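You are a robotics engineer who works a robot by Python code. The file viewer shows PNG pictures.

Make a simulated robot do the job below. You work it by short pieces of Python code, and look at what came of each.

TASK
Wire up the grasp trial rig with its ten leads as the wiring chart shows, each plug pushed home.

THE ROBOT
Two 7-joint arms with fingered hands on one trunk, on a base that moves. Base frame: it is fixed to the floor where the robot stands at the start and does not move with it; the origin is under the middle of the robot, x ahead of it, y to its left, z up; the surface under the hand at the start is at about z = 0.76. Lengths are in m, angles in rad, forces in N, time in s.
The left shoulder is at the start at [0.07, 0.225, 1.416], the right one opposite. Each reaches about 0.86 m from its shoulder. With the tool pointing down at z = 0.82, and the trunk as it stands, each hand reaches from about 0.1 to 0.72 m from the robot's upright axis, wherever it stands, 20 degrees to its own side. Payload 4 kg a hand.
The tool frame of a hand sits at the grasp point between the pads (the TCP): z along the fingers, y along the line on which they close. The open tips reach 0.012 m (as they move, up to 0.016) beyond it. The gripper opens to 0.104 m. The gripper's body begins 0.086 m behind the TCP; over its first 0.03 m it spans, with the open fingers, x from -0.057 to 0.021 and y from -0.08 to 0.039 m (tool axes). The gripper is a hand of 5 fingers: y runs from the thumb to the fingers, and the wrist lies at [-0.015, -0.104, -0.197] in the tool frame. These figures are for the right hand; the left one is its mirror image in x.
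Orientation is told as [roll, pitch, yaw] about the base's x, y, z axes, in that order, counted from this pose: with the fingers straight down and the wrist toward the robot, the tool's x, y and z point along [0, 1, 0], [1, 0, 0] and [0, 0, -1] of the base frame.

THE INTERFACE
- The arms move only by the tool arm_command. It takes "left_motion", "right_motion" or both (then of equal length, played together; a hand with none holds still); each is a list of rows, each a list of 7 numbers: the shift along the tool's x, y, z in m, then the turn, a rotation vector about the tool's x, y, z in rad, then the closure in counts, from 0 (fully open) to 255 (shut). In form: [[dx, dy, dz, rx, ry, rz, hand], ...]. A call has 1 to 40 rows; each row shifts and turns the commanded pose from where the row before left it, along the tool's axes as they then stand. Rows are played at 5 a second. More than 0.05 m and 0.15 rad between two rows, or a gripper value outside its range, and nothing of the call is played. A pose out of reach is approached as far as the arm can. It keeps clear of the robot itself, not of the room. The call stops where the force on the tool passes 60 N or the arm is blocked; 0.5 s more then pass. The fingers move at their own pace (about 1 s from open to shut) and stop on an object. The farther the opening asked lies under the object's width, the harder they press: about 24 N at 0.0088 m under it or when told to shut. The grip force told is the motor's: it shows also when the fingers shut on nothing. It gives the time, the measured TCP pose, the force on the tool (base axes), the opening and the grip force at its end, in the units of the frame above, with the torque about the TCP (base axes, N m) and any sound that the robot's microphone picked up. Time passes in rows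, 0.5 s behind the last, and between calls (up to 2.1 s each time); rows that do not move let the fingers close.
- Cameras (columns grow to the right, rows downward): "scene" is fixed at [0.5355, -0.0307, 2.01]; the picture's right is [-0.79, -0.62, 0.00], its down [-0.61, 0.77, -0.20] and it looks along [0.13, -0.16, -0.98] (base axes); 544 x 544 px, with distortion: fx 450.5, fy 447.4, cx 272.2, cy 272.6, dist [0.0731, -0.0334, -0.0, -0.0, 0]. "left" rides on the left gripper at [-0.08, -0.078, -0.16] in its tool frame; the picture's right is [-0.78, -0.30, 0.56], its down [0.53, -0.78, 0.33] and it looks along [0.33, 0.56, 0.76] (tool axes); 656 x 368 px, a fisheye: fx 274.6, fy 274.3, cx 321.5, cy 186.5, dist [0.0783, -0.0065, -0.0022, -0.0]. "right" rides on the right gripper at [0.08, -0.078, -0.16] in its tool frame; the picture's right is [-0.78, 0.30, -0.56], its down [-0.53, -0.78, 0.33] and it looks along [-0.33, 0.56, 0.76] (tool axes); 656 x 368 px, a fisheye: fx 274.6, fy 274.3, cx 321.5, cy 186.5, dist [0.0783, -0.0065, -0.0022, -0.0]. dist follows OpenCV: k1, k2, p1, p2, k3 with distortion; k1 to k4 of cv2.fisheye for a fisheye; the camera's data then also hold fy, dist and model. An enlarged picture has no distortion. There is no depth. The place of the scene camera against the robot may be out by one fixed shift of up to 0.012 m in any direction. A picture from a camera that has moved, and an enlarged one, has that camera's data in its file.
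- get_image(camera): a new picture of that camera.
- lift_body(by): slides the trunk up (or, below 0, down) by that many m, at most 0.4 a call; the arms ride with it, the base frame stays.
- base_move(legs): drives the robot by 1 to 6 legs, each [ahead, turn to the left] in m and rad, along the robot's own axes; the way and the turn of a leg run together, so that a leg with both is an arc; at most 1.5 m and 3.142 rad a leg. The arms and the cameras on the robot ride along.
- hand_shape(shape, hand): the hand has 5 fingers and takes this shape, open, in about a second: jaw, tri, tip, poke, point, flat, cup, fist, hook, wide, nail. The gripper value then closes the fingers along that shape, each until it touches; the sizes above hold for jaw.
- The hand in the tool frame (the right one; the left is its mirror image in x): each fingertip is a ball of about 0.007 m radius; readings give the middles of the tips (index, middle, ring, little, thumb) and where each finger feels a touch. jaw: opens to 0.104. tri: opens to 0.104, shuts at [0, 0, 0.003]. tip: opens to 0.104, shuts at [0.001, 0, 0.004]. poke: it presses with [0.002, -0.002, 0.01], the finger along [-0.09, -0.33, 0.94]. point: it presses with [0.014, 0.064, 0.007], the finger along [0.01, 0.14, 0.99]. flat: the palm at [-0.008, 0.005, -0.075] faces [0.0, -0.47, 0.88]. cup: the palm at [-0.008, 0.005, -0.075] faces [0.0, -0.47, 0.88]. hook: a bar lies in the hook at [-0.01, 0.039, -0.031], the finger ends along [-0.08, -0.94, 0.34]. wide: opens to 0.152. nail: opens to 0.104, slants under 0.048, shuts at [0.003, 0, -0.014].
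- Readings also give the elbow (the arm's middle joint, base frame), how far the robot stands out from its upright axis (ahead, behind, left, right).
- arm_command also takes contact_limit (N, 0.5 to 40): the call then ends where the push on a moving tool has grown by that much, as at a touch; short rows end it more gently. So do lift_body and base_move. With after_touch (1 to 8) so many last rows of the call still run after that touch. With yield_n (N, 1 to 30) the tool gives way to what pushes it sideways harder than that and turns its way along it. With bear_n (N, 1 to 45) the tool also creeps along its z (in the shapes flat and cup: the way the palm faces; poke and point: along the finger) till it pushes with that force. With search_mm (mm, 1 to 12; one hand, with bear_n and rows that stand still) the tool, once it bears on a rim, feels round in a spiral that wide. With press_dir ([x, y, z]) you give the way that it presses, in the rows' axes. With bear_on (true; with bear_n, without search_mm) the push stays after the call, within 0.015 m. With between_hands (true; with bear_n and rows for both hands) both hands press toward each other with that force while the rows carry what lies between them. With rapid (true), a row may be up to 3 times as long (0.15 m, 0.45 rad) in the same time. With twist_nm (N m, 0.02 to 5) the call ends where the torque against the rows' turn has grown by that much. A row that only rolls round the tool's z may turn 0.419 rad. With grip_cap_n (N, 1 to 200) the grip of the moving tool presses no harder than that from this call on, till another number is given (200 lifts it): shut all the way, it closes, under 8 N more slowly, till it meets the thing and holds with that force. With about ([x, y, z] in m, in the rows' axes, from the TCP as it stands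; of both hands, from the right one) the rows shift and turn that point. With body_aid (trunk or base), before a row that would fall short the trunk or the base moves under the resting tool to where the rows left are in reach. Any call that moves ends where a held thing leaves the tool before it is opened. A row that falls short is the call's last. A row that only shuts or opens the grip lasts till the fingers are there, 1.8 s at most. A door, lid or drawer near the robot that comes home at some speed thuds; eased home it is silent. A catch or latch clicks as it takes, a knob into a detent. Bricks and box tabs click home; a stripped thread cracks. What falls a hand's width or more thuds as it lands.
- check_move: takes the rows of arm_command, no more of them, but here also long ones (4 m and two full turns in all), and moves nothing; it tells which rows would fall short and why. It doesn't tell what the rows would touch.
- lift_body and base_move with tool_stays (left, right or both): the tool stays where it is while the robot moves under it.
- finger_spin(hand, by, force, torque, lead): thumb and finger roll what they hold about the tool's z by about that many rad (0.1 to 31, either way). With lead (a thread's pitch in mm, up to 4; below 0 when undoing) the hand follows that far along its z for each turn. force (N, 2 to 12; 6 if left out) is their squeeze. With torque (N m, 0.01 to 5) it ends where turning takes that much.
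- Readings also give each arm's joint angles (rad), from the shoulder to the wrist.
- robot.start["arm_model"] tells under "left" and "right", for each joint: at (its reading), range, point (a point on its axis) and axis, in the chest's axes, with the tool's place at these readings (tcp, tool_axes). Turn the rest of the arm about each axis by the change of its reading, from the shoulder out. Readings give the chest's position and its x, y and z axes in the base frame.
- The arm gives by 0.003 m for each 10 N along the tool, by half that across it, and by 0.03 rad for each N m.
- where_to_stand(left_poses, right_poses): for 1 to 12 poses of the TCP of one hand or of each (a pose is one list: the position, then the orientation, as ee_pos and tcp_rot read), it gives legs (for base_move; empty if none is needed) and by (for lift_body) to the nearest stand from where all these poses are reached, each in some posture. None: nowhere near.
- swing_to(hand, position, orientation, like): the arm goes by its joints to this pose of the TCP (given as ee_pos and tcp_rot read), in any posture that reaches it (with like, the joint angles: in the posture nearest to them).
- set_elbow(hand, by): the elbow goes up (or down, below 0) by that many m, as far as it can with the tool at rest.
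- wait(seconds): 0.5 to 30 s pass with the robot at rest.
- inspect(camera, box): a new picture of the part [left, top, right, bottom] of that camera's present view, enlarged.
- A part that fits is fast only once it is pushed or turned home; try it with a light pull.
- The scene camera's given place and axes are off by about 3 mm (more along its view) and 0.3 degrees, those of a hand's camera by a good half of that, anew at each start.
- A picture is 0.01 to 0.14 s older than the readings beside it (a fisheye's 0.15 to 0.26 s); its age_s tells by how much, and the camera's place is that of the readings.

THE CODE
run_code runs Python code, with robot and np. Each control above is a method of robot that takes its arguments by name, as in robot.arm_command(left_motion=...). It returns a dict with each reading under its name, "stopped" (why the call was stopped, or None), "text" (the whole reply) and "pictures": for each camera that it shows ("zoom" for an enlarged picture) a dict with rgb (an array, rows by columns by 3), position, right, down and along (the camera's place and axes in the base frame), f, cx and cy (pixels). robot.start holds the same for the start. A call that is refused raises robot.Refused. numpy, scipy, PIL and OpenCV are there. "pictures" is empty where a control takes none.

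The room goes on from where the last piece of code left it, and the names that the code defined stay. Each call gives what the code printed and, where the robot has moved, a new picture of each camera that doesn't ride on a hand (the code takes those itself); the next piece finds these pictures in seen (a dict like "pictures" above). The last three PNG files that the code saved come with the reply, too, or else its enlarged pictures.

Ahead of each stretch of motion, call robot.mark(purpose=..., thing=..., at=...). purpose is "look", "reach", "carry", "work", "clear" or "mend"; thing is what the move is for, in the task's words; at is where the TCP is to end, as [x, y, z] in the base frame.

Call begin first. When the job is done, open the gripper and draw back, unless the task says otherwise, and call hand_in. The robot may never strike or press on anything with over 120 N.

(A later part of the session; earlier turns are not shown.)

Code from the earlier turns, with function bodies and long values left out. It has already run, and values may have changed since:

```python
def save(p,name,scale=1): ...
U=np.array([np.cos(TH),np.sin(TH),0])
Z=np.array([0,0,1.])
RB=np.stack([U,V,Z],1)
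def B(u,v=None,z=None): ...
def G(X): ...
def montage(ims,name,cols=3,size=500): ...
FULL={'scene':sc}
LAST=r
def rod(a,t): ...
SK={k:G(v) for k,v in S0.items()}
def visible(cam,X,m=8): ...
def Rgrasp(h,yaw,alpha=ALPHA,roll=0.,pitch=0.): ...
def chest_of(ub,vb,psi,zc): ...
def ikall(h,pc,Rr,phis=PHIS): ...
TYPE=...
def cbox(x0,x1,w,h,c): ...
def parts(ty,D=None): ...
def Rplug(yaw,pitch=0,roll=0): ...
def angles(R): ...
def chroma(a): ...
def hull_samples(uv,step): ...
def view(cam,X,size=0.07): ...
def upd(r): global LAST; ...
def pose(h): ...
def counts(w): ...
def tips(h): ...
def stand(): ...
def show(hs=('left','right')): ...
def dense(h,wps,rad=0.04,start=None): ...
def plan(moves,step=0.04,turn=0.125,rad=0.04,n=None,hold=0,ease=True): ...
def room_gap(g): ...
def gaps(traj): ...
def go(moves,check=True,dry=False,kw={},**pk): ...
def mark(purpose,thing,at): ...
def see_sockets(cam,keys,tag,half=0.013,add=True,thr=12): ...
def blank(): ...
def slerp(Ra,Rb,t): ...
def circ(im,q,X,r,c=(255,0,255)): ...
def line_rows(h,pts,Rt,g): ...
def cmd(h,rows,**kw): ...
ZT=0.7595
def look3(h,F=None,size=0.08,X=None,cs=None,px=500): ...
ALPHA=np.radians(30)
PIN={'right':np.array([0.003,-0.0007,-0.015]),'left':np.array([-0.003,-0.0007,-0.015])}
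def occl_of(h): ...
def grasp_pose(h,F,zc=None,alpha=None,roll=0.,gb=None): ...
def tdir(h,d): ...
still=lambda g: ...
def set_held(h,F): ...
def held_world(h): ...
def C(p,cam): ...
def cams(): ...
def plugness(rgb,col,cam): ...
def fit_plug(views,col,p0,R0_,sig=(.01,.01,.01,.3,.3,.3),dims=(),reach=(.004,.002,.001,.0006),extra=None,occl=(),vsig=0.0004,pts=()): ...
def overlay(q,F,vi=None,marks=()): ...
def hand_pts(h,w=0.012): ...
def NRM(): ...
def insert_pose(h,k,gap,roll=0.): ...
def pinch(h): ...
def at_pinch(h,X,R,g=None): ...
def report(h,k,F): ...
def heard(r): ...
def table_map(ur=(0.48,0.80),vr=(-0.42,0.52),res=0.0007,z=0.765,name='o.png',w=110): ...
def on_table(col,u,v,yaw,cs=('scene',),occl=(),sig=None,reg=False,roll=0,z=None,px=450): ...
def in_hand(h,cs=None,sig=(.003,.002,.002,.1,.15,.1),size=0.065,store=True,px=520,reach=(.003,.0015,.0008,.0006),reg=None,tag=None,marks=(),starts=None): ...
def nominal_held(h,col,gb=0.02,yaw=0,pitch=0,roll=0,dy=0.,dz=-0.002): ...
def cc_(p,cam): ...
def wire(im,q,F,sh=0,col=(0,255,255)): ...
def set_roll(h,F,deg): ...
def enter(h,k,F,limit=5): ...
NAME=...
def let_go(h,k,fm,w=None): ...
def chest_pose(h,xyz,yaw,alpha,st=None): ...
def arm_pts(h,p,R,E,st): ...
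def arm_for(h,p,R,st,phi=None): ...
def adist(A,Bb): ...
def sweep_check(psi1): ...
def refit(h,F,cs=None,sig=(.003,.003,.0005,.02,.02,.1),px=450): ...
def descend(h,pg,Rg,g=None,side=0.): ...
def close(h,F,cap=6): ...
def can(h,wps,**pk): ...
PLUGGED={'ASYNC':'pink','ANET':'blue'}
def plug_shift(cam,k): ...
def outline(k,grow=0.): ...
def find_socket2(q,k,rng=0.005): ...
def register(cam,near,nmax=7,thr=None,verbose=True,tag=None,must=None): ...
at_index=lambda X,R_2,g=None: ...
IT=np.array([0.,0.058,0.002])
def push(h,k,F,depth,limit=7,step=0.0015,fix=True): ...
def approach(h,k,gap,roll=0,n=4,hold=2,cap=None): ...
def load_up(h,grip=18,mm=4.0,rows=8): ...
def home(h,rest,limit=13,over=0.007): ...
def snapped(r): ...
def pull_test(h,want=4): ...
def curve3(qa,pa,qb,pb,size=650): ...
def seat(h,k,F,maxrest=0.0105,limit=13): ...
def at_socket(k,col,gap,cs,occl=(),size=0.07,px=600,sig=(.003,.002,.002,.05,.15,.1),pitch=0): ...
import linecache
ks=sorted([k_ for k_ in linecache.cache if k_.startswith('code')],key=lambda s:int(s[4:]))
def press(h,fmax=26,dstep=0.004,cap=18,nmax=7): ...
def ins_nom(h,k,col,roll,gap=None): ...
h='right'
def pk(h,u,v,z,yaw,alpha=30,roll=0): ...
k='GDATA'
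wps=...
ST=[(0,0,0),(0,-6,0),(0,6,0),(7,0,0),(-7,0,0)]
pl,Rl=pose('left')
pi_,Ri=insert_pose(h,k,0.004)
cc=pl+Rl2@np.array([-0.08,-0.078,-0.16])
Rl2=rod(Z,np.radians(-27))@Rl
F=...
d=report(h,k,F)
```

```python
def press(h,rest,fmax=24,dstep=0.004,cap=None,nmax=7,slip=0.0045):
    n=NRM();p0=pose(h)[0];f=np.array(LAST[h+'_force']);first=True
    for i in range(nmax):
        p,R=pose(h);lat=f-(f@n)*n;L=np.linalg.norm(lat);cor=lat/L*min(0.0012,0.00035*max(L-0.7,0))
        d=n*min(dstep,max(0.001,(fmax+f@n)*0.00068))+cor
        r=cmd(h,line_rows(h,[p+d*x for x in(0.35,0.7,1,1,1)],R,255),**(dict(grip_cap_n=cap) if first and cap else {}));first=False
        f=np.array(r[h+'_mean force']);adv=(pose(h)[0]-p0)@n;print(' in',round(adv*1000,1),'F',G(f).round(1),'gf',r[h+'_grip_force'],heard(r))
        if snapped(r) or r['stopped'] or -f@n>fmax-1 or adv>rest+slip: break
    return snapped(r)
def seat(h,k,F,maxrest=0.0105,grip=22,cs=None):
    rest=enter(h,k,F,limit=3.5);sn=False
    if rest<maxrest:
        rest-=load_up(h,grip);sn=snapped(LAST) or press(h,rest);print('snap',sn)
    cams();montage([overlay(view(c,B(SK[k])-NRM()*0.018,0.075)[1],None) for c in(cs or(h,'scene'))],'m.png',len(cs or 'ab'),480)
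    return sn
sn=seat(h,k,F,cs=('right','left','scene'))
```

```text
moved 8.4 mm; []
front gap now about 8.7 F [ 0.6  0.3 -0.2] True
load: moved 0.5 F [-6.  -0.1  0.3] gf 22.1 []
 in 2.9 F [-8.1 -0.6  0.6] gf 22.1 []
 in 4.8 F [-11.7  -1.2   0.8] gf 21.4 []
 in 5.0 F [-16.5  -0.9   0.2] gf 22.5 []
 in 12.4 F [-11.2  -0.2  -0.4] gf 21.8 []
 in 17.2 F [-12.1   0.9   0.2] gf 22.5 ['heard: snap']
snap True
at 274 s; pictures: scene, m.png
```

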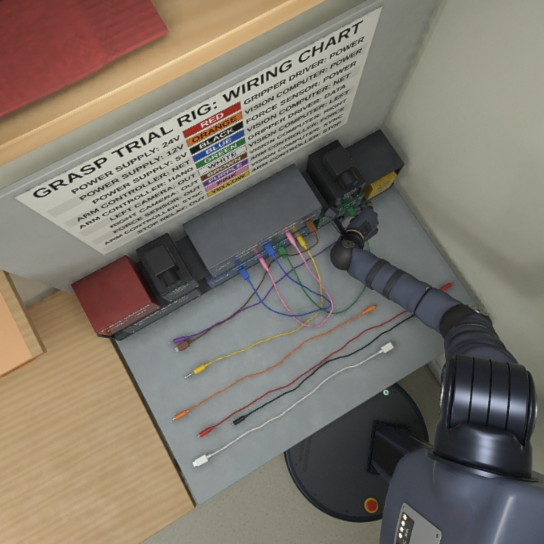

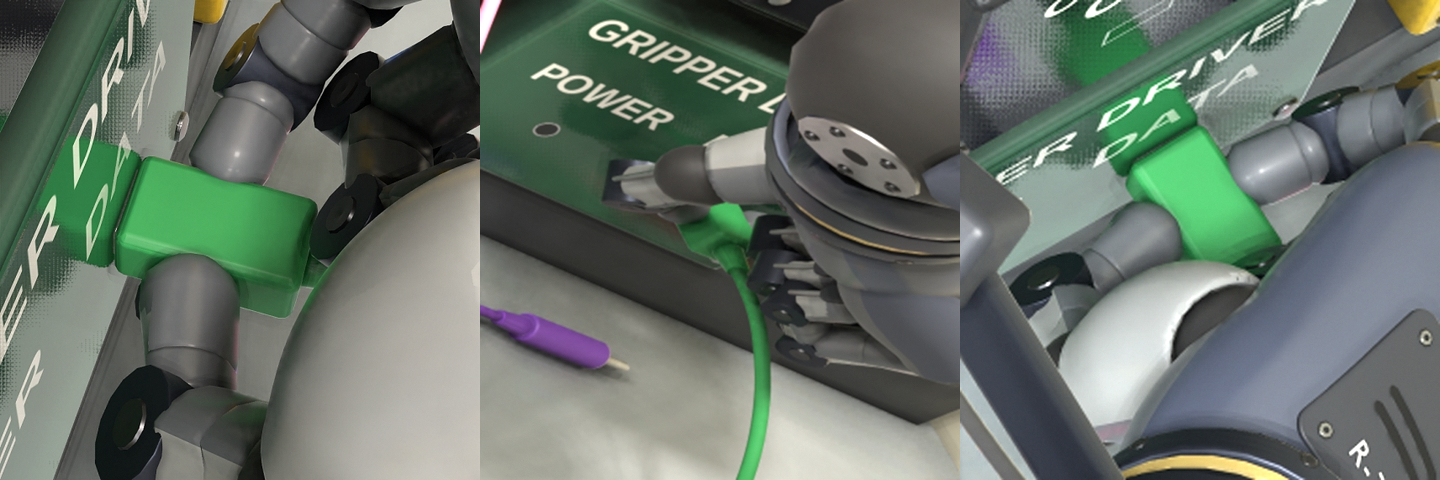

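```python
fm=pull_test(h)
assert fm>2
let_go(h,k,fm);PLUGGED[k]='green'
cams();F=on_table('yellow',0.601,0.362,90,('scene',))
pg,Rg=grasp_pose(h,F,gb=0.022,alpha=np.radians(31),zc=ZT+0.0085)
p,R=pose(h);c0=pinch(h);w=counts(0.0235)
wps=[at_pinch(h,c0+B(-0.018,0,0.03),R),pk(h,0.62,-0.15,0.92,10),pk(h,0.545,0.02,0.93,50),pk(h,0.57,0.22,0.88,82)+(w,),(pg+[0,0,0.065],Rg,w),(pg+[0,0,0.03],Rg,w)]
mark('reach','yellow lead, left plug',pg)
go({h:wps},step=0.036,turn=0.125,rad=0.05,hold=2);show((h,))
F=refit(h,F,sig=(.005,.005,.0005,.02,.02,.1))
table_map(ur=(0.42,0.80),vr=(-0.42,0.52))
```

```text
pull 3.7 N; hand back 2.6 mm []
yellow [0.6002 0.3624 0.7666] yaw,pitch,roll [90.3 -0.2 -0.3] [150] 0.2
rows 25 | every row is in reach
right fingertips at the last pose, as now bent (base frame): [[0.699, 0.084, 0.796], [0.669, 0.062, 0.827], [0.66, 0.046, 0.824], [0.654, 0.034, 0.823], [0.664, 0.099, 0.797]] | {('right', 'rig'): (0.0175, 0, 1)}
t 280.8 stopped: None stand [0.123 0.049 0.856 1.383] {'left_mean force': [-0.25, -0.54, -0.35], 'right_mean force': [-0.05, 0.22, -0.09]}
  right tcp [0.5986 0.3463 0.7825] F [-0.7  1.4  0.4] w 0.0227 gf 0.0 elbow [ 0.421 -0.047  1.061] q [0.113, 0.218, -0.564, 1.257, -0.525, -0.749, 1.957]
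yellow [0.6004 0.362  0.7668] yaw,pitch,roll [90.4  0.4  0.1] [112] 0.43
at 281 s; pictures: scene, m.png, o.png
```

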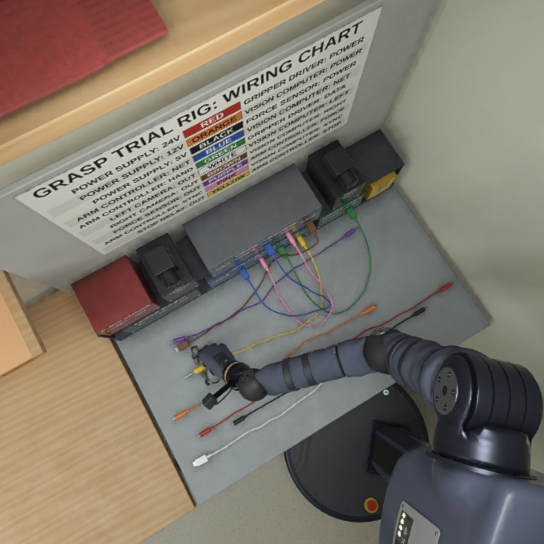

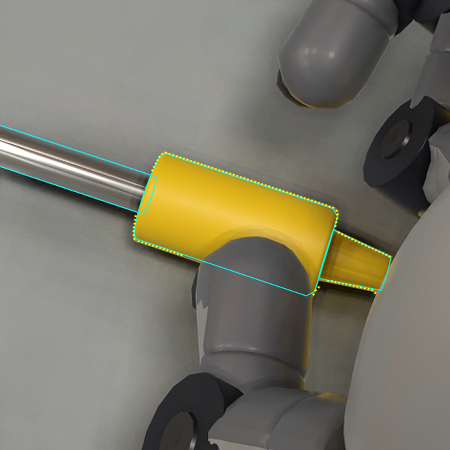

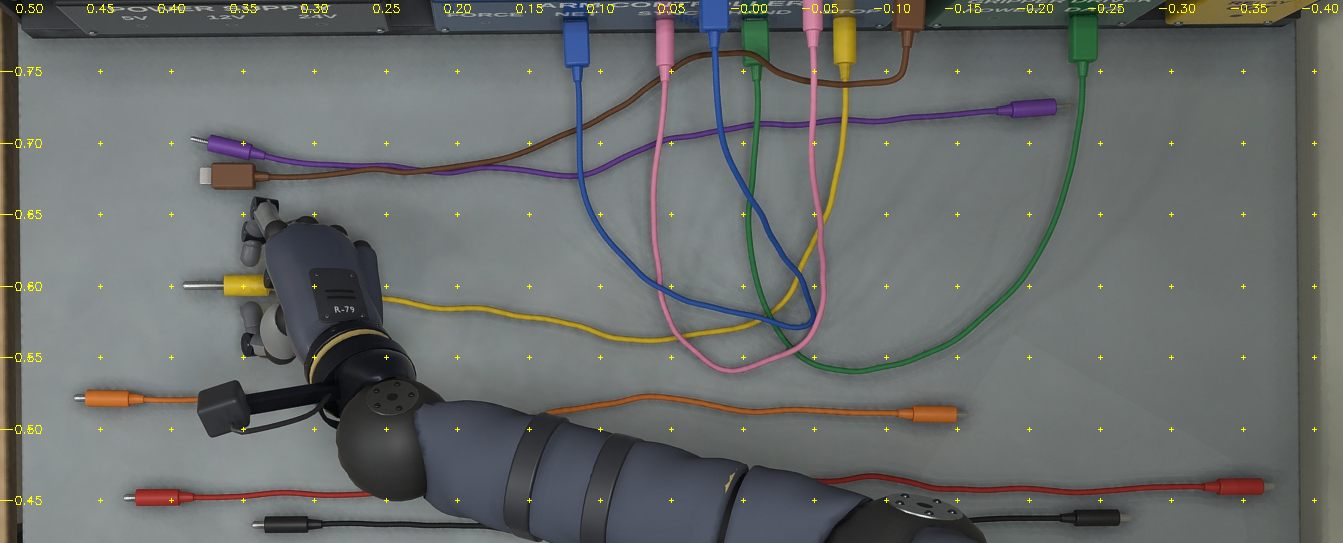

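```python
pg,Rg=grasp_pose(h,F,gb=0.0215,alpha=np.radians(31),zc=ZT+0.0085)
hgt=descend(h,pg,Rg)
assert hgt<0.0115
ok=close(h,F,7);print(ok)
F2=in_hand(h,cs=('right','scene','left'),sig=(.003,.003,.002,.07,.1,.1),px=450)
k='SOUT';roll=0.2
nominal_held(h,'yellow',0.023,0,6,0,dz=-0.002)
pi_,Ri=insert_pose(h,k,0.012,roll);p,R=pose(h);c0=pinch(h);ci=pi_+Ri@PIN[h];print(G(c0),G(ci))
wps=[at_pinch(h,c0+B(0,0,0.026),R,255),pk(h,0.515,0.24,0.87,75),pk(h,0.49,0.09,0.895,55),pk(h,0.515,-0.08,0.90,33),pk(h,0.54,-0.25,0.90,12),at_pinch(h,ci+B(-0.06,0.005,0.02),Ri),(pi_,Ri)]
go({h:wps},step=0.026,turn=0.10,rad=0.05,hold=2,dry=True)
```

```text
down: tips above table [8.5 9.3] F [ 0.   0.4 -0.2] True [[-0.0036, 0.0218, -0.0083], None, None, None, None]
closed: sep 25.2 gf 7.3 [[0.0029, 0.0109, -0.0133], [0.0031, -0.0143, -0.0161]] [[0.0014, 0.009, -0.0126], None, None, None, [0.0022, -0.0088, -0.0151]]
True
in hand: front rel. pinch [22.3 -0.1 -0.2] yaw,pitch,roll [-1.   6.6 -1.8] [111, 87, 94] 0.38 sd [0.23 0.32 0.5 ] [2.5 0.3 0.1]
[0.6013 0.3399 0.7691] [ 0.7133 -0.3236  0.8206]
rows 38 | every row is in reach
right fingertips at the last pose, as now bent (base frame): [[0.537, -0.58, 0.815], [0.514, -0.561, 0.844], [0.498, -0.551, 0.843], [0.487, -0.546, 0.843], [0.545, -0.557, 0.822]] | {('right', 'table'): (0.011, 0, 0), ('right', 'wall'): (0.0273, 35, 4)}
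at 285 s; pictures: scene, m.png
```

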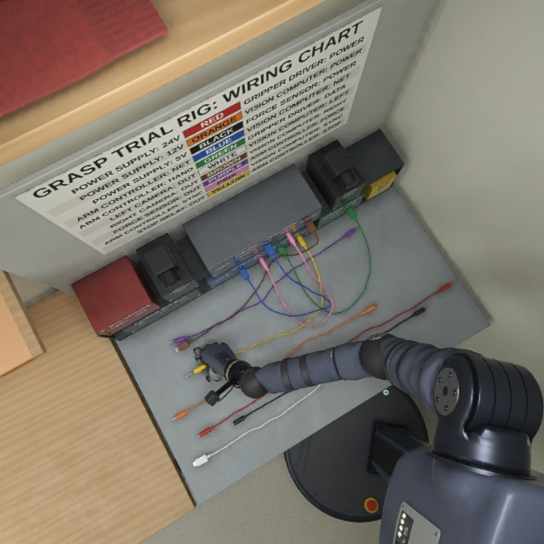

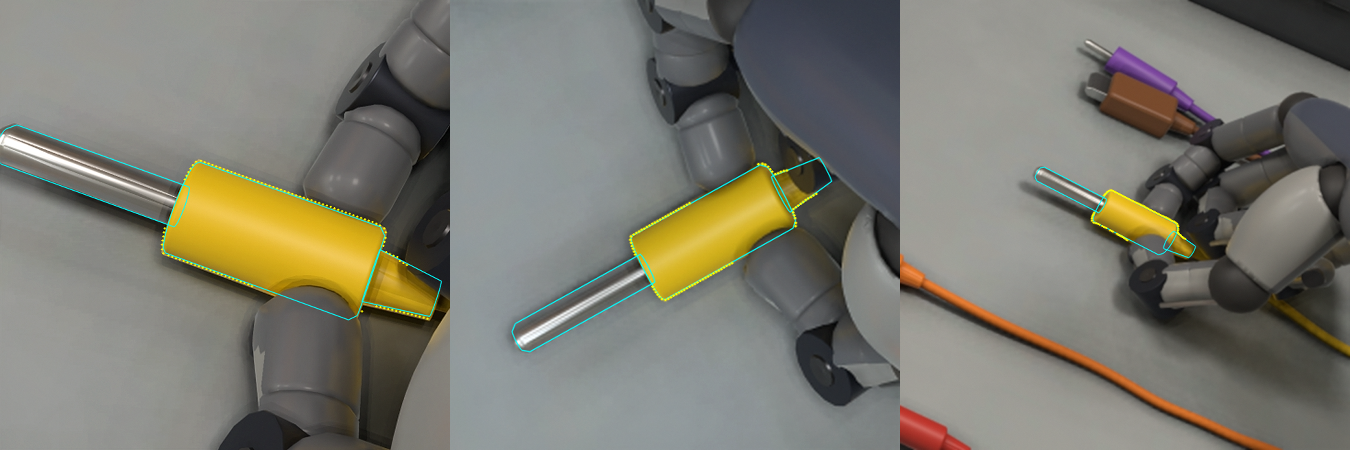

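```python
rows,traj=plan({h:wps},step=0.026,turn=0.10,rad=0.05,hold=2)
r_=robot.check_move(right_motion=rows[h][:25]);print(r_['text'],r_.keys())
def elbow_sim(h,traj,st=None,q0=None):
    # least-joint-motion following, as a rough model of the controller
    st=st or stand();c,Rc=chest_of(*st);q=np.array(q0 if q0 is not None else LAST[h+'_joint angles']);out=[]
    for p,R,g in traj:
        o=ikall(h,Rc.T@(p-c),Rc.T@R)
        if o is None: out.append(None);continue
        Q,E,m,L=o;Eg=(c+E@Rc.T)@RB;ok=m>0.02
        if not ok.any(): ok=m>=m.max()
        i=np.where(ok,np.linalg.norm(Q-q,axis=1),9).argmin();q=Q[i];out.append((G(p).round(2).tolist(),Eg[i].round(2).tolist(),'worst v',Eg[ok,1].min().round(2),'best',Eg[ok,1].max().round(2)))
    return out
for x in elbow_sim(h,traj[h])[::3]: print(x)
blank()
```

```text
every row is in reach
right fingertips at the last pose, as now bent (base frame): [[0.42, -0.393, 0.896], [0.392, -0.376, 0.922], [0.374, -0.372, 0.921], [0.362, -0.371, 0.92], [0.42, -0.368, 0.898]] dict_keys(['stopped', 'text', 'every row is in reach', 'right fingertips at the last pose, as now bent (base frame)', 'pictures'])
([0.6, 0.35, 0.76], [0.42, -0.04, 1.06], 'worst v', np.float64(-0.04), 'best', np.float64(0.05))
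([0.57, 0.31, 0.81], [0.39, -0.08, 1.06], 'worst v', np.float64(-0.09), 'best', np.float64(0.01))
([0.53, 0.26, 0.84], [0.32, -0.12, 1.06], 'worst v', np.float64(-0.13), 'best', np.float64(0.09))
([0.51, 0.19, 0.87], [0.24, -0.16, 1.09], 'worst v', np.float64(-0.18), 'best', np.float64(0.1))
([0.5, 0.11, 0.88], [0.18, -0.17, 1.12], 'worst v', np.float64(-0.23), 'best', np.float64(0.05))
([0.5, 0.03, 0.88], [0.16, -0.2, 1.15], 'worst v', np.float64(-0.27), 'best', np.float64(-0.02))
([0.51, -0.04, 0.88], [0.16, -0.23, 1.17], 'worst v', np.float64(-0.31), 'best', np.float64(-0.16))
([0.53, -0.12, 0.89], [0.15, -0.24, 1.19], 'worst v', np.float64(-0.33), 'best', np.float64(-0.15))
([0.54, -0.19, 0.89], [0.15, -0.25, 1.2], 'worst v', np.float64(-0.31), 'best', np.float64(-0.16))
([0.57, -0.26, 0.87], [0.19, -0.28, 1.2], 'worst v', np.float64(-0.31), 'best', np.float64(0.12))
([0.63, -0.3, 0.84], [0.27, -0.31, 1.19], 'worst v', np.float64(-0.35), 'best', np.float64(0.06))
([0.69, -0.32, 0.81], [0.34, -0.31, 1.18], 'worst v', np.float64(-0.33), 'best', np.float64(0.01))
at 285 s; pictures: scene, m.png
```

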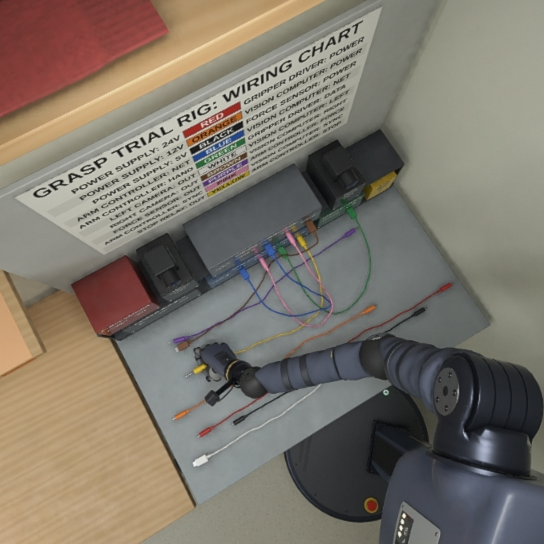

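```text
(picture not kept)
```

```python
mark('carry','yellow lead, left plug to '+NAME[k],pi_)
wa=wps[:4]+[pk(h,0.53,-0.18,0.90,20)]
go({h:wa},step=0.026,turn=0.10,rad=0.05,hold=1);show((h,))
cams();table_map(ur=(0.38,0.80),vr=(-0.42,0.3));save(FULL['left'],'l.png',1.5)
```

```text
rows 27 | every row is in reach
right fingertips at the last pose, as now bent (base frame): [[0.424, -0.379, 0.896], [0.395, -0.363, 0.922], [0.377, -0.36, 0.92], [0.365, -0.358, 0.92], [0.423, -0.354, 0.898]] | {('right', 'table'): (0.0108, 0, 0)}
t 290.4 stopped: None stand [0.123 0.049 0.856 1.383] {'right_touch': [[0.0043, 0.0074, -0.0133], None, None, None, [0.0026, -0.0081, -0.0152]]}
  right tcp [ 0.5348 -0.1799  0.882 ] F [-0.1  0.6 -1.1] w 0.0094 gf 3.0 elbow [ 0.215 -0.306  1.221] q [-1.105, 0.222, 0.176, 2.112, -0.625, -1.122, 2.679]
at 290 s; pictures: scene, o.png, l.png
```

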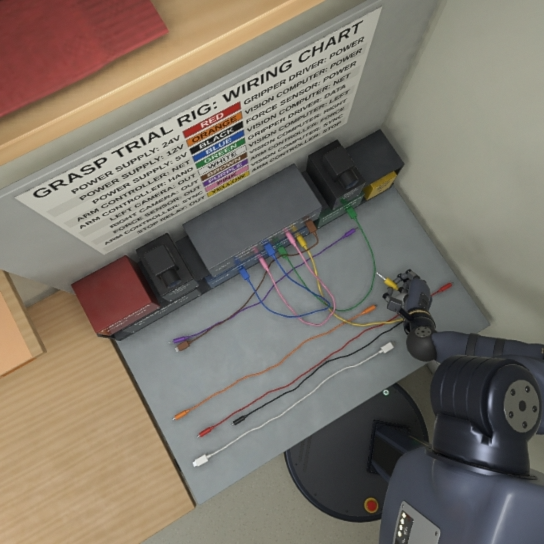

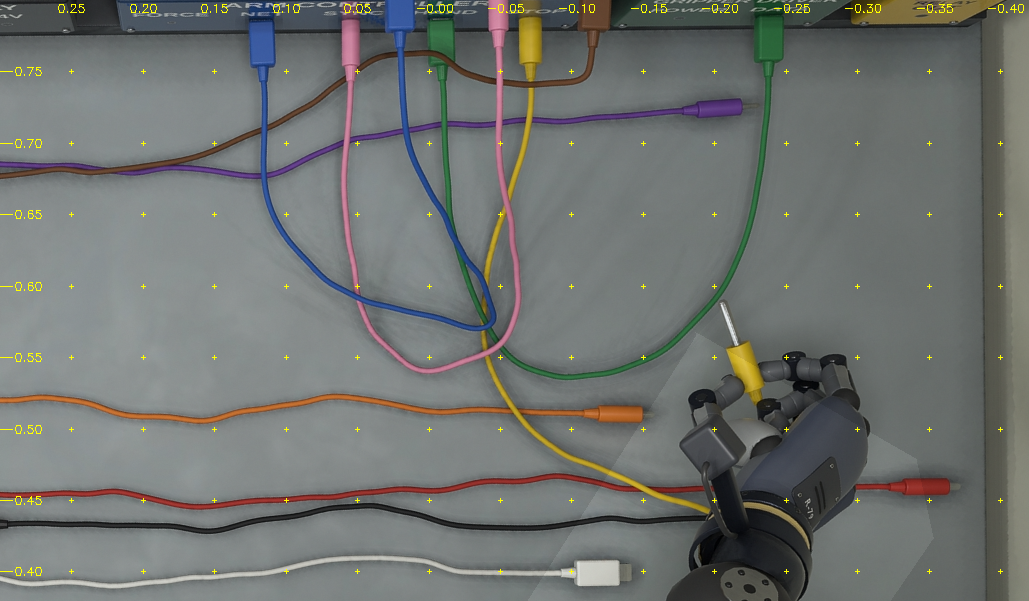

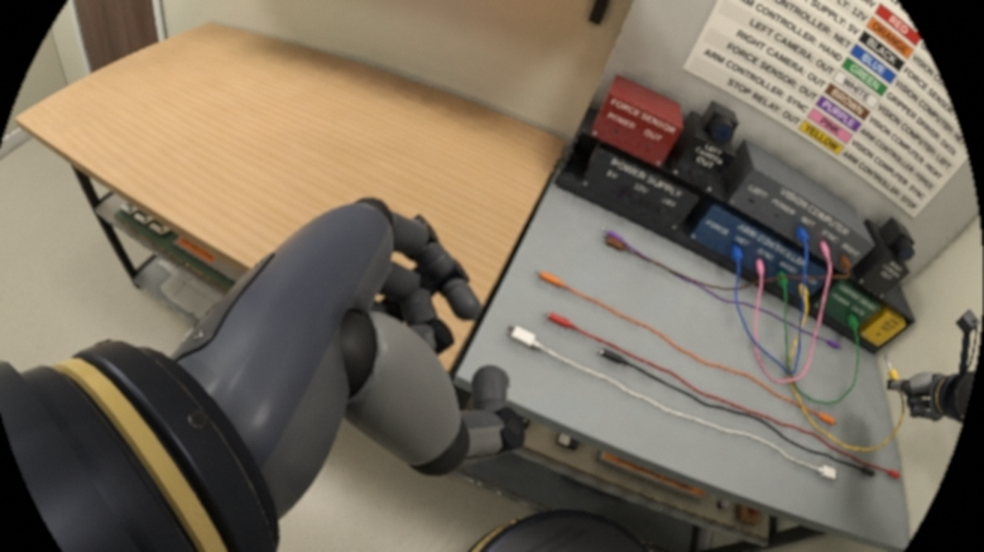

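```python
roll=0.1
pi_,Ri=insert_pose(h,k,0.012,roll);ci=pi_+Ri@PIN[h];print(gaps({h:[insert_pose(h,k,-0.029,roll)+(225,)]}))
wb=[pk(h,0.61,-0.18,0.905,10),pk(h,0.68,-0.225,0.885,3),at_pinch(h,ci+B(-0.01,0.015,0.012),Ri),(pi_,Ri)]
rows,traj=plan({h:wb},step=0.022,turn=0.10,rad=0.04,hold=2)
for x in elbow_sim(h,traj[h])[::2]: print(x)
go({h:wb},step=0.022,turn=0.10,rad=0.04,hold=2);show((h,))
F=in_hand(h,cs=('right','left','scene'),reg=B(SK[k]),size=0.10,marks=[B(SK[k])],sig=(.003,.003,.002,.15,.12,.12),starts=ST,px=600)
report(h,k,F)
```

```text
{('right', 'rig'): (0.0154, 0, 2), ('right', 'wall'): (0.0293, 0, 3)}
([0.54, -0.18, 0.88], [0.21, -0.3, 1.21], 'worst v', np.float64(-0.33), 'best', np.float64(-0.15))
([0.58, -0.18, 0.89], [0.23, -0.28, 1.18], 'worst v', np.float64(-0.34), 'best', np.float64(-0.13))
([0.62, -0.19, 0.89], [0.26, -0.28, 1.16], 'worst v', np.float64(-0.33), 'best', np.float64(-0.07))
([0.66, -0.21, 0.88], [0.3, -0.28, 1.15], 'worst v', np.float64(-0.33), 'best', np.float64(0.01))
([0.68, -0.24, 0.86], [0.31, -0.27, 1.14], 'worst v', np.float64(-0.32), 'best', np.float64(0.09))
([0.7, -0.27, 0.84], [0.32, -0.27, 1.14], 'worst v', np.float64(-0.32), 'best', np.float64(0.06))
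([0.71, -0.31, 0.82], [0.32, -0.26, 1.13], 'worst v', np.float64(-0.32), 'best', np.float64(0.03))
([0.72, -0.32, 0.81], [0.34, -0.26, 1.13], 'worst v', np.float64(-0.32), 'best', np.float64(0.01))
rows 17 | every row is in reach
right fingertips at the last pose, as now bent (base frame): [[0.537, -0.581, 0.818], [0.513, -0.558, 0.85], [0.497, -0.549, 0.848], [0.486, -0.543, 0.848], [0.545, -0.556, 0.822]] | {('right', 'wall'): (0.0295, 14, 3)}
t 293.8 stopped: None stand [0.123 0.049 0.856 1.383] {'left_mean force': [0.16, -0.06, 0.23], 'right_mean force': [0.16, -0.31, -0.03], 'right_touch': [[0.0036, 0.0058, -0.0141], None, None, None, [0.0025, -0.0073, -0.0153]]}
  right tcp [ 0.7196 -0.3219  0.8085] F [ 0.7 -0.1 -0.8] w 0.0104 gf 3.0 elbow [ 0.349 -0.273  1.145] q [-0.668, 0.468, 0.534, 1.375, -0.058, -0.92, 2.44]
right 1; left 7; scene 6; in hand: front rel. pinch [25.3 -1.6  0.7] yaw,pitch,roll [ 0.2  9.4 -2.8] [125, 51, 34] 0.35 sd [0.3  0.4  0.47] [5.6 0.5 0.3]
tip rel. socket (in,left,up) mm [-7.85 -1.05  3.96] front gap 36.8 yaw,pitch,roll deg [-0.2  3.2  2.8]
at 294 s; pictures: scene, m.png
```

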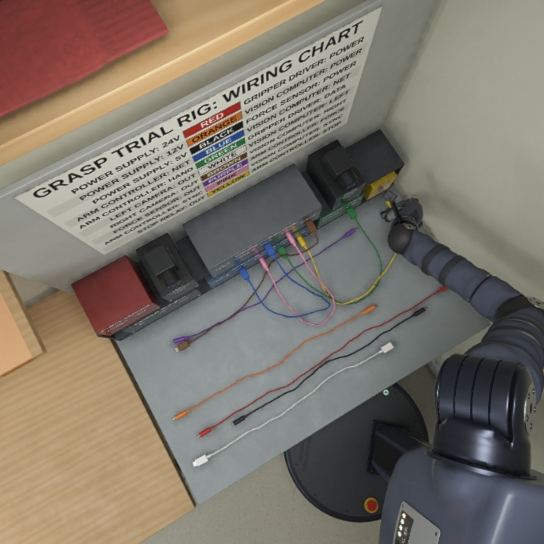

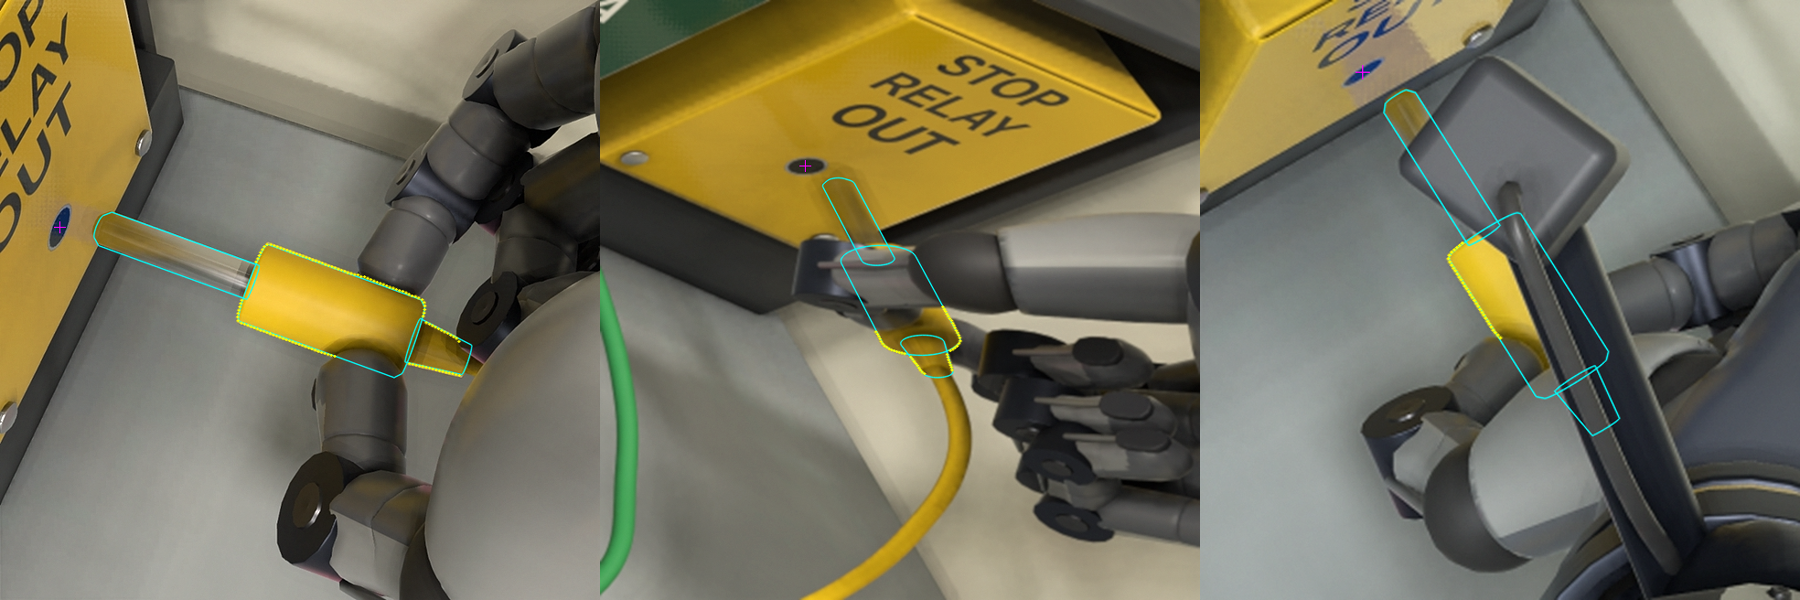

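```python
approach(h,k,0.003,roll)
F=in_hand(h,cs=('right','left','scene'),reg=B(SK[k]),size=0.09,marks=[B(SK[k])],sig=(.002,.002,.002,.08,.06,.06),px=600)
d=report(h,k,F)
```

```text
gaps at home {('right', 'rig'): (0.0115, 0, 25), ('right', 'cam'): (0.0229, 0, 24)}
right 1; left 7; scene 6; in hand: front rel. pinch [24.6 -2.3  1.9] yaw,pitch,roll [-0.2  9.6 -2.7] [126, 56, 32] 0.43 sd [0.27 0.38 0.47] [3.8 0.4 0.2]
tip rel. socket (in,left,up) mm [-3.96 -0.47 -1.32] front gap 32.96 yaw,pitch,roll deg [-0.4  0.2  3. ]
at 295 s; pictures: scene, m.png
```

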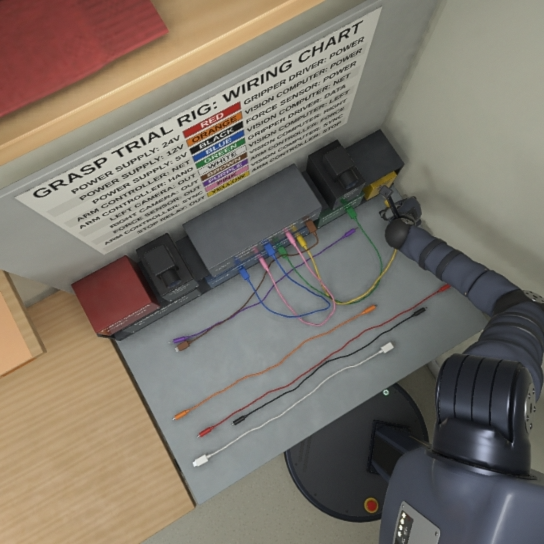

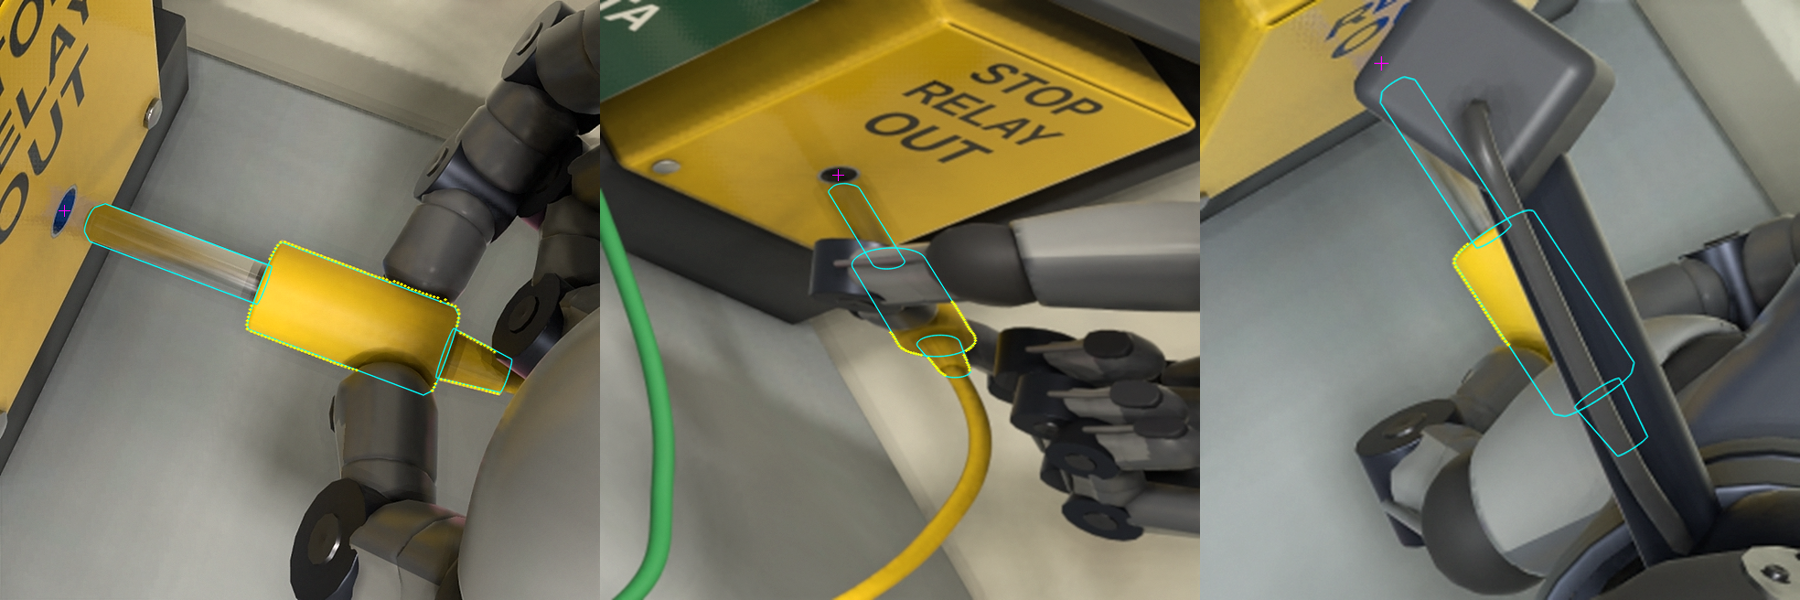

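```python
def seat(h,k,F,maxrest=0.0105,grip=22,cs=None):
    rest=enter(h,k,F,limit=3.5);sn=False
    if rest<maxrest:
        rest-=load_up(h,grip);sn=snapped(LAST)
        if not sn:
            if TYPE[F['col']]=='rj': sn=press(h,rest)
            else: sn=snapped(home(h,rest))
        print('snap',sn)
    cams();montage([overlay(view(c,B(SK[k])-NRM()*0.018,0.075)[1],None) for c in(cs or(h,'scene')) if visible(c,B(SK[k]),10)],'m.png',len(cs or 'ab'),480)
    return sn
sn=seat(h,k,F,maxrest=0.02,grip=18,cs=('right','left','scene'))
```

```text
moved 15.7 mm; []
front gap now about 17.2 F [-1.7 -0.4 -1. ] True
load: moved 1.7 F [-3.6 -1.2 -1.5] gf 18.2 []
home: moved 18.2 of 15.5 F [-15.5   2.1  -1.5] gf 18.2 ['heard: snap'] stopped False
snap True
at 304 s; pictures: scene, m.png
```

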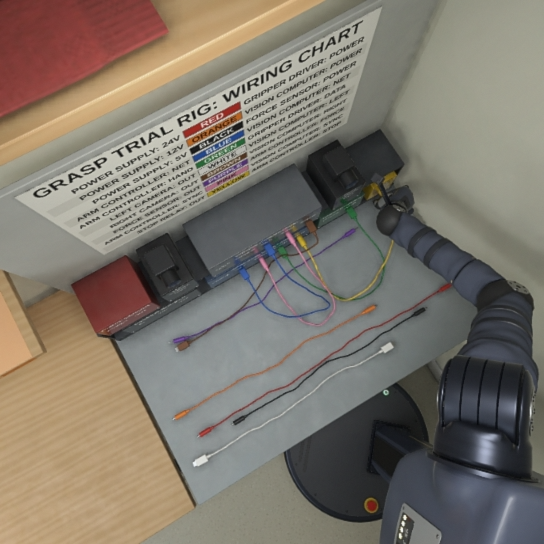

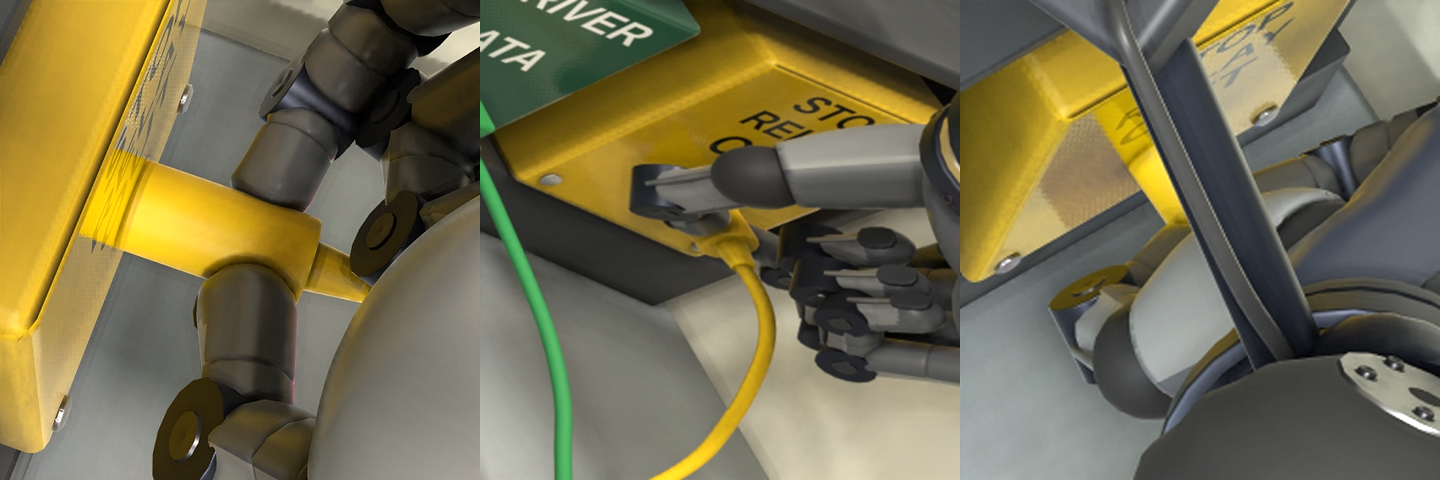

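```python
fm=pull_test(h)
assert fm>2
let_go(h,k,fm);PLUGGED[k]='yellow'
cams();Fp=on_table('purple',0.701,0.374,75,('scene',));Fb=on_table('brown',0.677,0.372,90,('scene',))
montage(Fp['ims']+Fb['ims'],'m.png',2,500)
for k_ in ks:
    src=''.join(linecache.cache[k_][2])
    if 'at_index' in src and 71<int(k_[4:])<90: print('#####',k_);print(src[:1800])
```

```text
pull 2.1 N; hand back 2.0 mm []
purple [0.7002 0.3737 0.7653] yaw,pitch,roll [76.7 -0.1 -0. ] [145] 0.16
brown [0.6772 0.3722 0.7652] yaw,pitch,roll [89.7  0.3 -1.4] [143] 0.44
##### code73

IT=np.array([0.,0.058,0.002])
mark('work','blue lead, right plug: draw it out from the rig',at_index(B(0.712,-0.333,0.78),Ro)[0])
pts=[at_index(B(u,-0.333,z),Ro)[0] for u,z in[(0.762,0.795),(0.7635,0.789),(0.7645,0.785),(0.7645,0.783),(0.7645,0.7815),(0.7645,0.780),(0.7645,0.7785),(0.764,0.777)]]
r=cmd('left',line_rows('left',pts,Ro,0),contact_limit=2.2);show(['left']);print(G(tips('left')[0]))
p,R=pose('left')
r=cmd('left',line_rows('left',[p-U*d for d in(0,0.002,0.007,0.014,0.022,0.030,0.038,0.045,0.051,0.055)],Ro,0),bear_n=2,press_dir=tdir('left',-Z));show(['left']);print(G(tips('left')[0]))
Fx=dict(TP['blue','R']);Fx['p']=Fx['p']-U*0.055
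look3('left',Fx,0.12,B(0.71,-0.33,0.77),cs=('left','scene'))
at 305 s; pictures: scene, m.png
```

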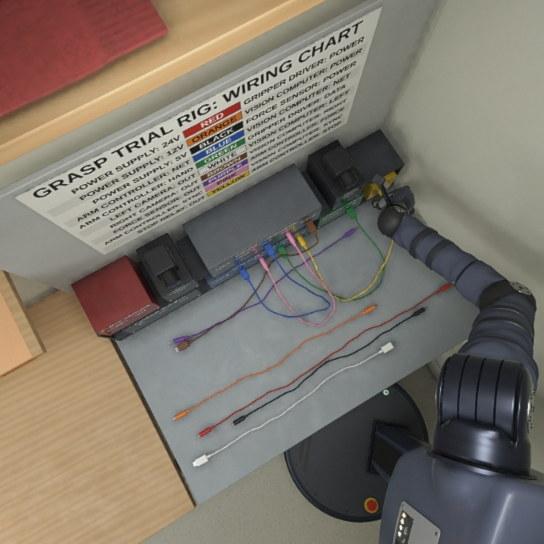

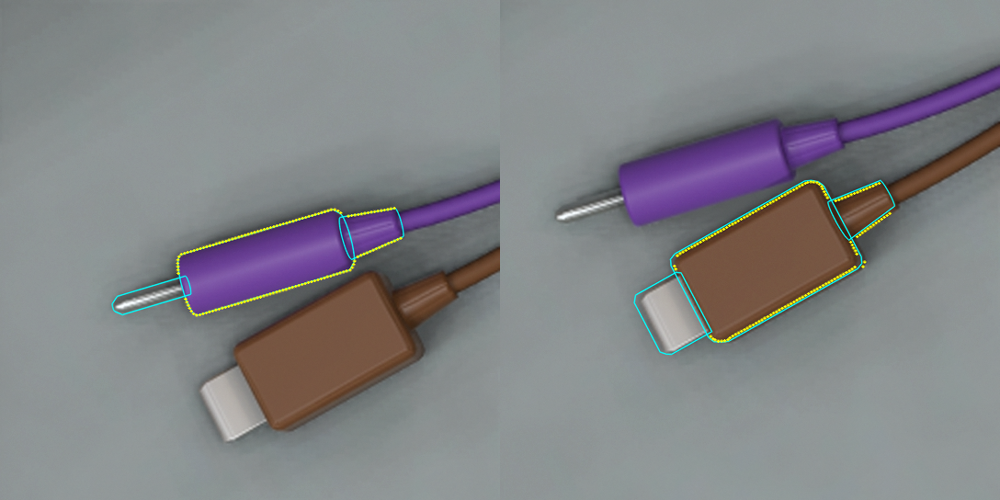

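```python
Ro=Rgrasp(h,np.radians(90),ALPHA,roll=np.radians(-3));print('thumb lower than index by',(Ro@(IT-[0,-0.058,0.002]))[2])
hover=at_index(B(0.688,0.354,0.80),Ro,0)
p,R=pose(h);c0=pinch(h)
wps=[at_pinch(h,c0+B(-0.018,0.004,0.03),R),pk(h,0.675,-0.23,0.90,5),pk(h,0.60,-0.12,0.935,22),pk(h,0.56,0.04,0.935,55),pk(h,0.58,0.23,0.89,84)+(100,),(hover[0]+B(-0.005,-0.01,0.04),Ro,0),hover]
rows,traj=plan({h:wps},step=0.036,turn=0.125,rad=0.05,hold=2)
print([x[1][1] for x in elbow_sim(h,traj[h])[::2]])
mark('reach','brown lead, left plug',hover[0])
go({h:wps},step=0.036,turn=0.125,rad=0.05,hold=2);show((h,));print(LAST['right_fingertips'],G(tips(h)[0]),G(tips(h)[4]))
cams();Fb2=on_table('brown',0.6772,0.3722,89.7,('right',),sig=(.004,.004,.0005,.02,.02,.1))
```

```text
thumb lower than index by 0.006070970924181485
[-0.27, -0.29, -0.29, -0.3, -0.31, -0.3, -0.29, -0.26, -0.23, -0.18, -0.13, -0.06, -0.04]
rows 27 | every row is in reach
right fingertips at the last pose, as now bent (base frame): [[0.728, 0.079, 0.815], [0.697, 0.058, 0.846], [0.689, 0.042, 0.843], [0.683, 0.03, 0.843], [0.696, 0.093, 0.815]] | {('right', 'rig'): (0.0205, 0, 25), ('right', 'wall'): (0.0267, 0, 3), ('right', 'cam'): (0.0252, 0, 24)}
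t 311.0 stopped: None stand [0.123 0.05  0.856 1.383] {'left_mean force': [0.07, -0.22, -0.28], 'right_mean force': [0.24, 0.14, -0.22]}
  right tcp [0.6283 0.3535 0.801 ] F [-0.3 -0.4  0.4] w 0.0992 gf 0.0 elbow [ 0.425 -0.037  1.067] q [0.138, 0.204, -0.501, 1.257, -0.548, -0.75, 1.89]
[[0.0007, 0.059, 0.0022], [-0.0076, -0.0045, -0.047], [-0.0256, -0.0071, -0.0552], [-0.0362, -0.0078, -0.0616], [0.0, -0.0602, 0.0019]] [0.6873 0.3551 0.8026] [0.5682 0.3546 0.7962]
brown [0.6769 0.3719 0.7654] yaw,pitch,roll [90.   0.6 -0.3] [155] 0.25
at 311 s; pictures: scene, m.png
```

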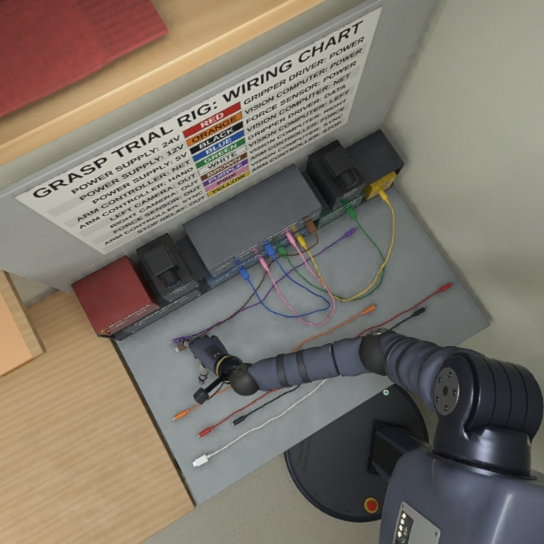

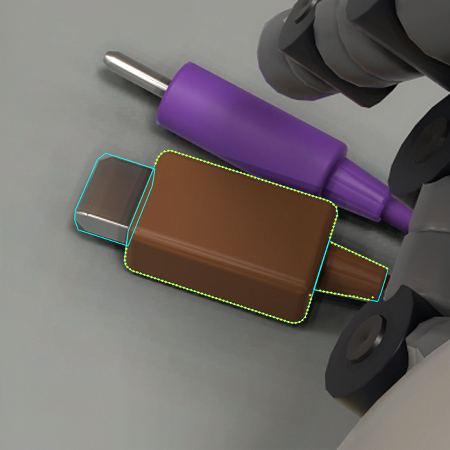

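```python
mark('work','brown lead, left plug: draw it away from the purple one',at_index(B(0.651,0.353,0.778),Ro)[0])
pts=[at_index(B(u,0.3535,z),Ro)[0] for u,z in[(0.6868,0.795),(0.6868,0.788),(0.6868,0.784),(0.6868,0.7815),(0.6868,0.780),(0.6868,0.7785),(0.6868,0.777),(0.6868,0.7755),(0.6868,0.774)]]
r=cmd(h,line_rows(h,pts,Ro,0),contact_limit=2.2);print(G(tips(h)[0]),r['stopped'] is not None,r.get(h+'_touch'),G(r[h+'_force']).round(1))
p,R=pose(h)
r=cmd(h,line_rows(h,[p-U*d for d in(0,0.002,0.007,0.014,0.022,0.029,0.035,0.038)],Ro,0),bear_n=2,press_dir=tdir(h,-Z));print(G(tips(h)[0]),r.get(h+'_touch'))
look3(h,None,0.13,B(0.665,0.35,0.77),cs=('right','left','scene'),px=500)
```

```text
[0.6884 0.3524 0.7771] True [[-0.0041, 0.0619, 0.0057], None, None, None, None] [0.2 0.1 1.7]
[0.65   0.3533 0.7738] None
at 316 s; pictures: scene, m.png
```

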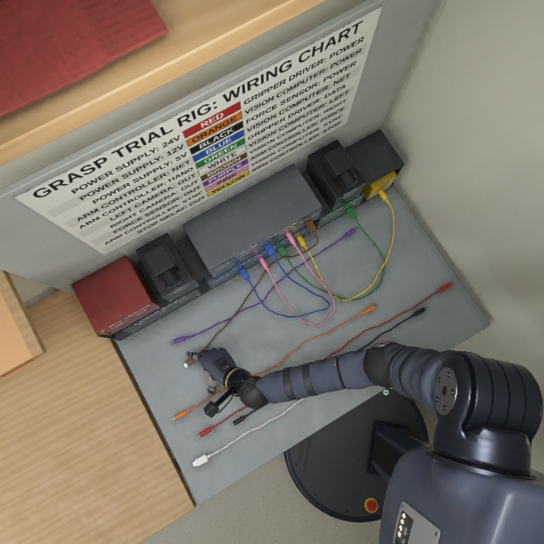

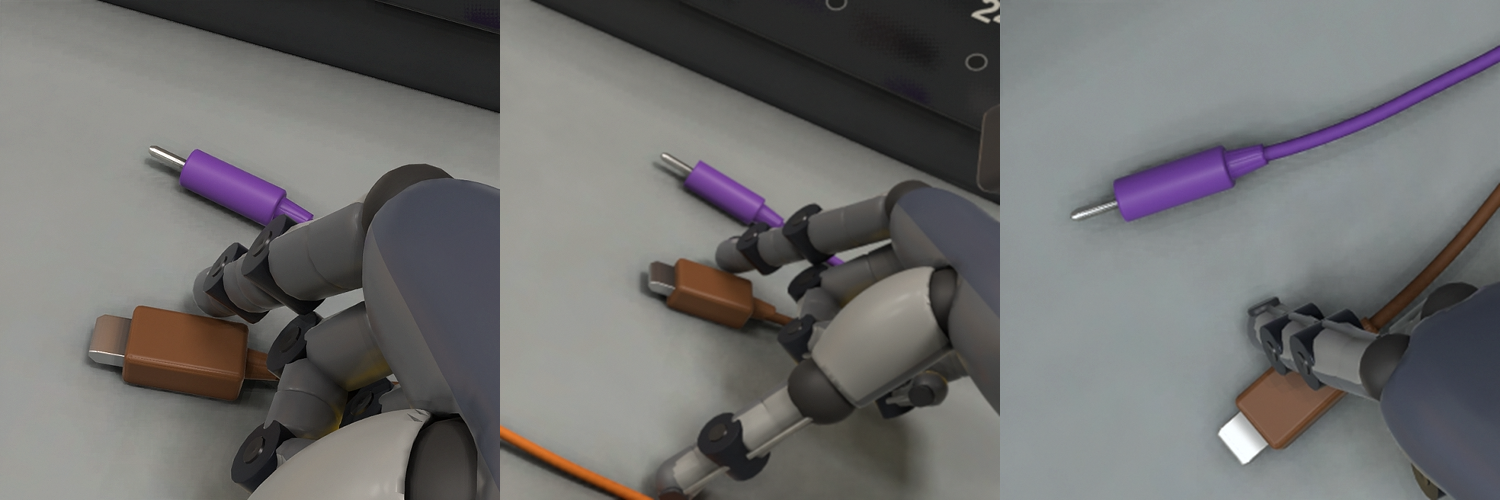

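```python
F=on_table('brown',0.630,0.372,104,('right','left','scene'),sig=(.01,.01,.0005,.02,.02,.2))
assert sum(F['n'])>150
pg,Rg=grasp_pose(h,F,gb=0.0215,alpha=np.radians(30));w=counts(0.027)
p,R=pose(h)
mark('reach','brown lead, left plug',pg)
go({h:[(p+B(0.004,0,0.016),R,0),(pg+[0,0,0.024],Rg,w)]},step=0.012,turn=0.06,rad=0.012,hold=2)
a=F['ims'];F=refit(h,F);montage(a+F['ims'],'m.png',4,400);show((h,))
```

```text
brown [0.6292 0.371  0.7651] yaw,pitch,roll [102.5   0.8  -0.1] [147, 144, 69] 0.35
rows 9 | every row is in reach
right fingertips at the last pose, as now bent (base frame): [[0.778, 0.081, 0.777], [0.711, 0.06, 0.815], [0.705, 0.042, 0.814], [0.702, 0.029, 0.814], [0.661, 0.101, 0.777]] | {('right', 'table'): (0.0223, 0, 1)}
brown [0.6298 0.3708 0.765 ] yaw,pitch,roll [103.1  -0.4   0.5] [124] 0.26
t 318.4 stopped: None stand [0.123 0.05  0.856 1.383] {'left_mean force': [0.23, 0.11, 0.05], 'right_mean force': [-0.26, 0.02, -0.38]}
  right tcp [0.6329 0.3554 0.7775] F [-0.6 -0.1  0.6] w 0.0302 gf 2.8 elbow [ 0.461 -0.043  1.072] q [0.209, 0.302, -0.586, 1.143, -0.281, -0.527, 1.695]
at 318 s; pictures: scene, m.png
```

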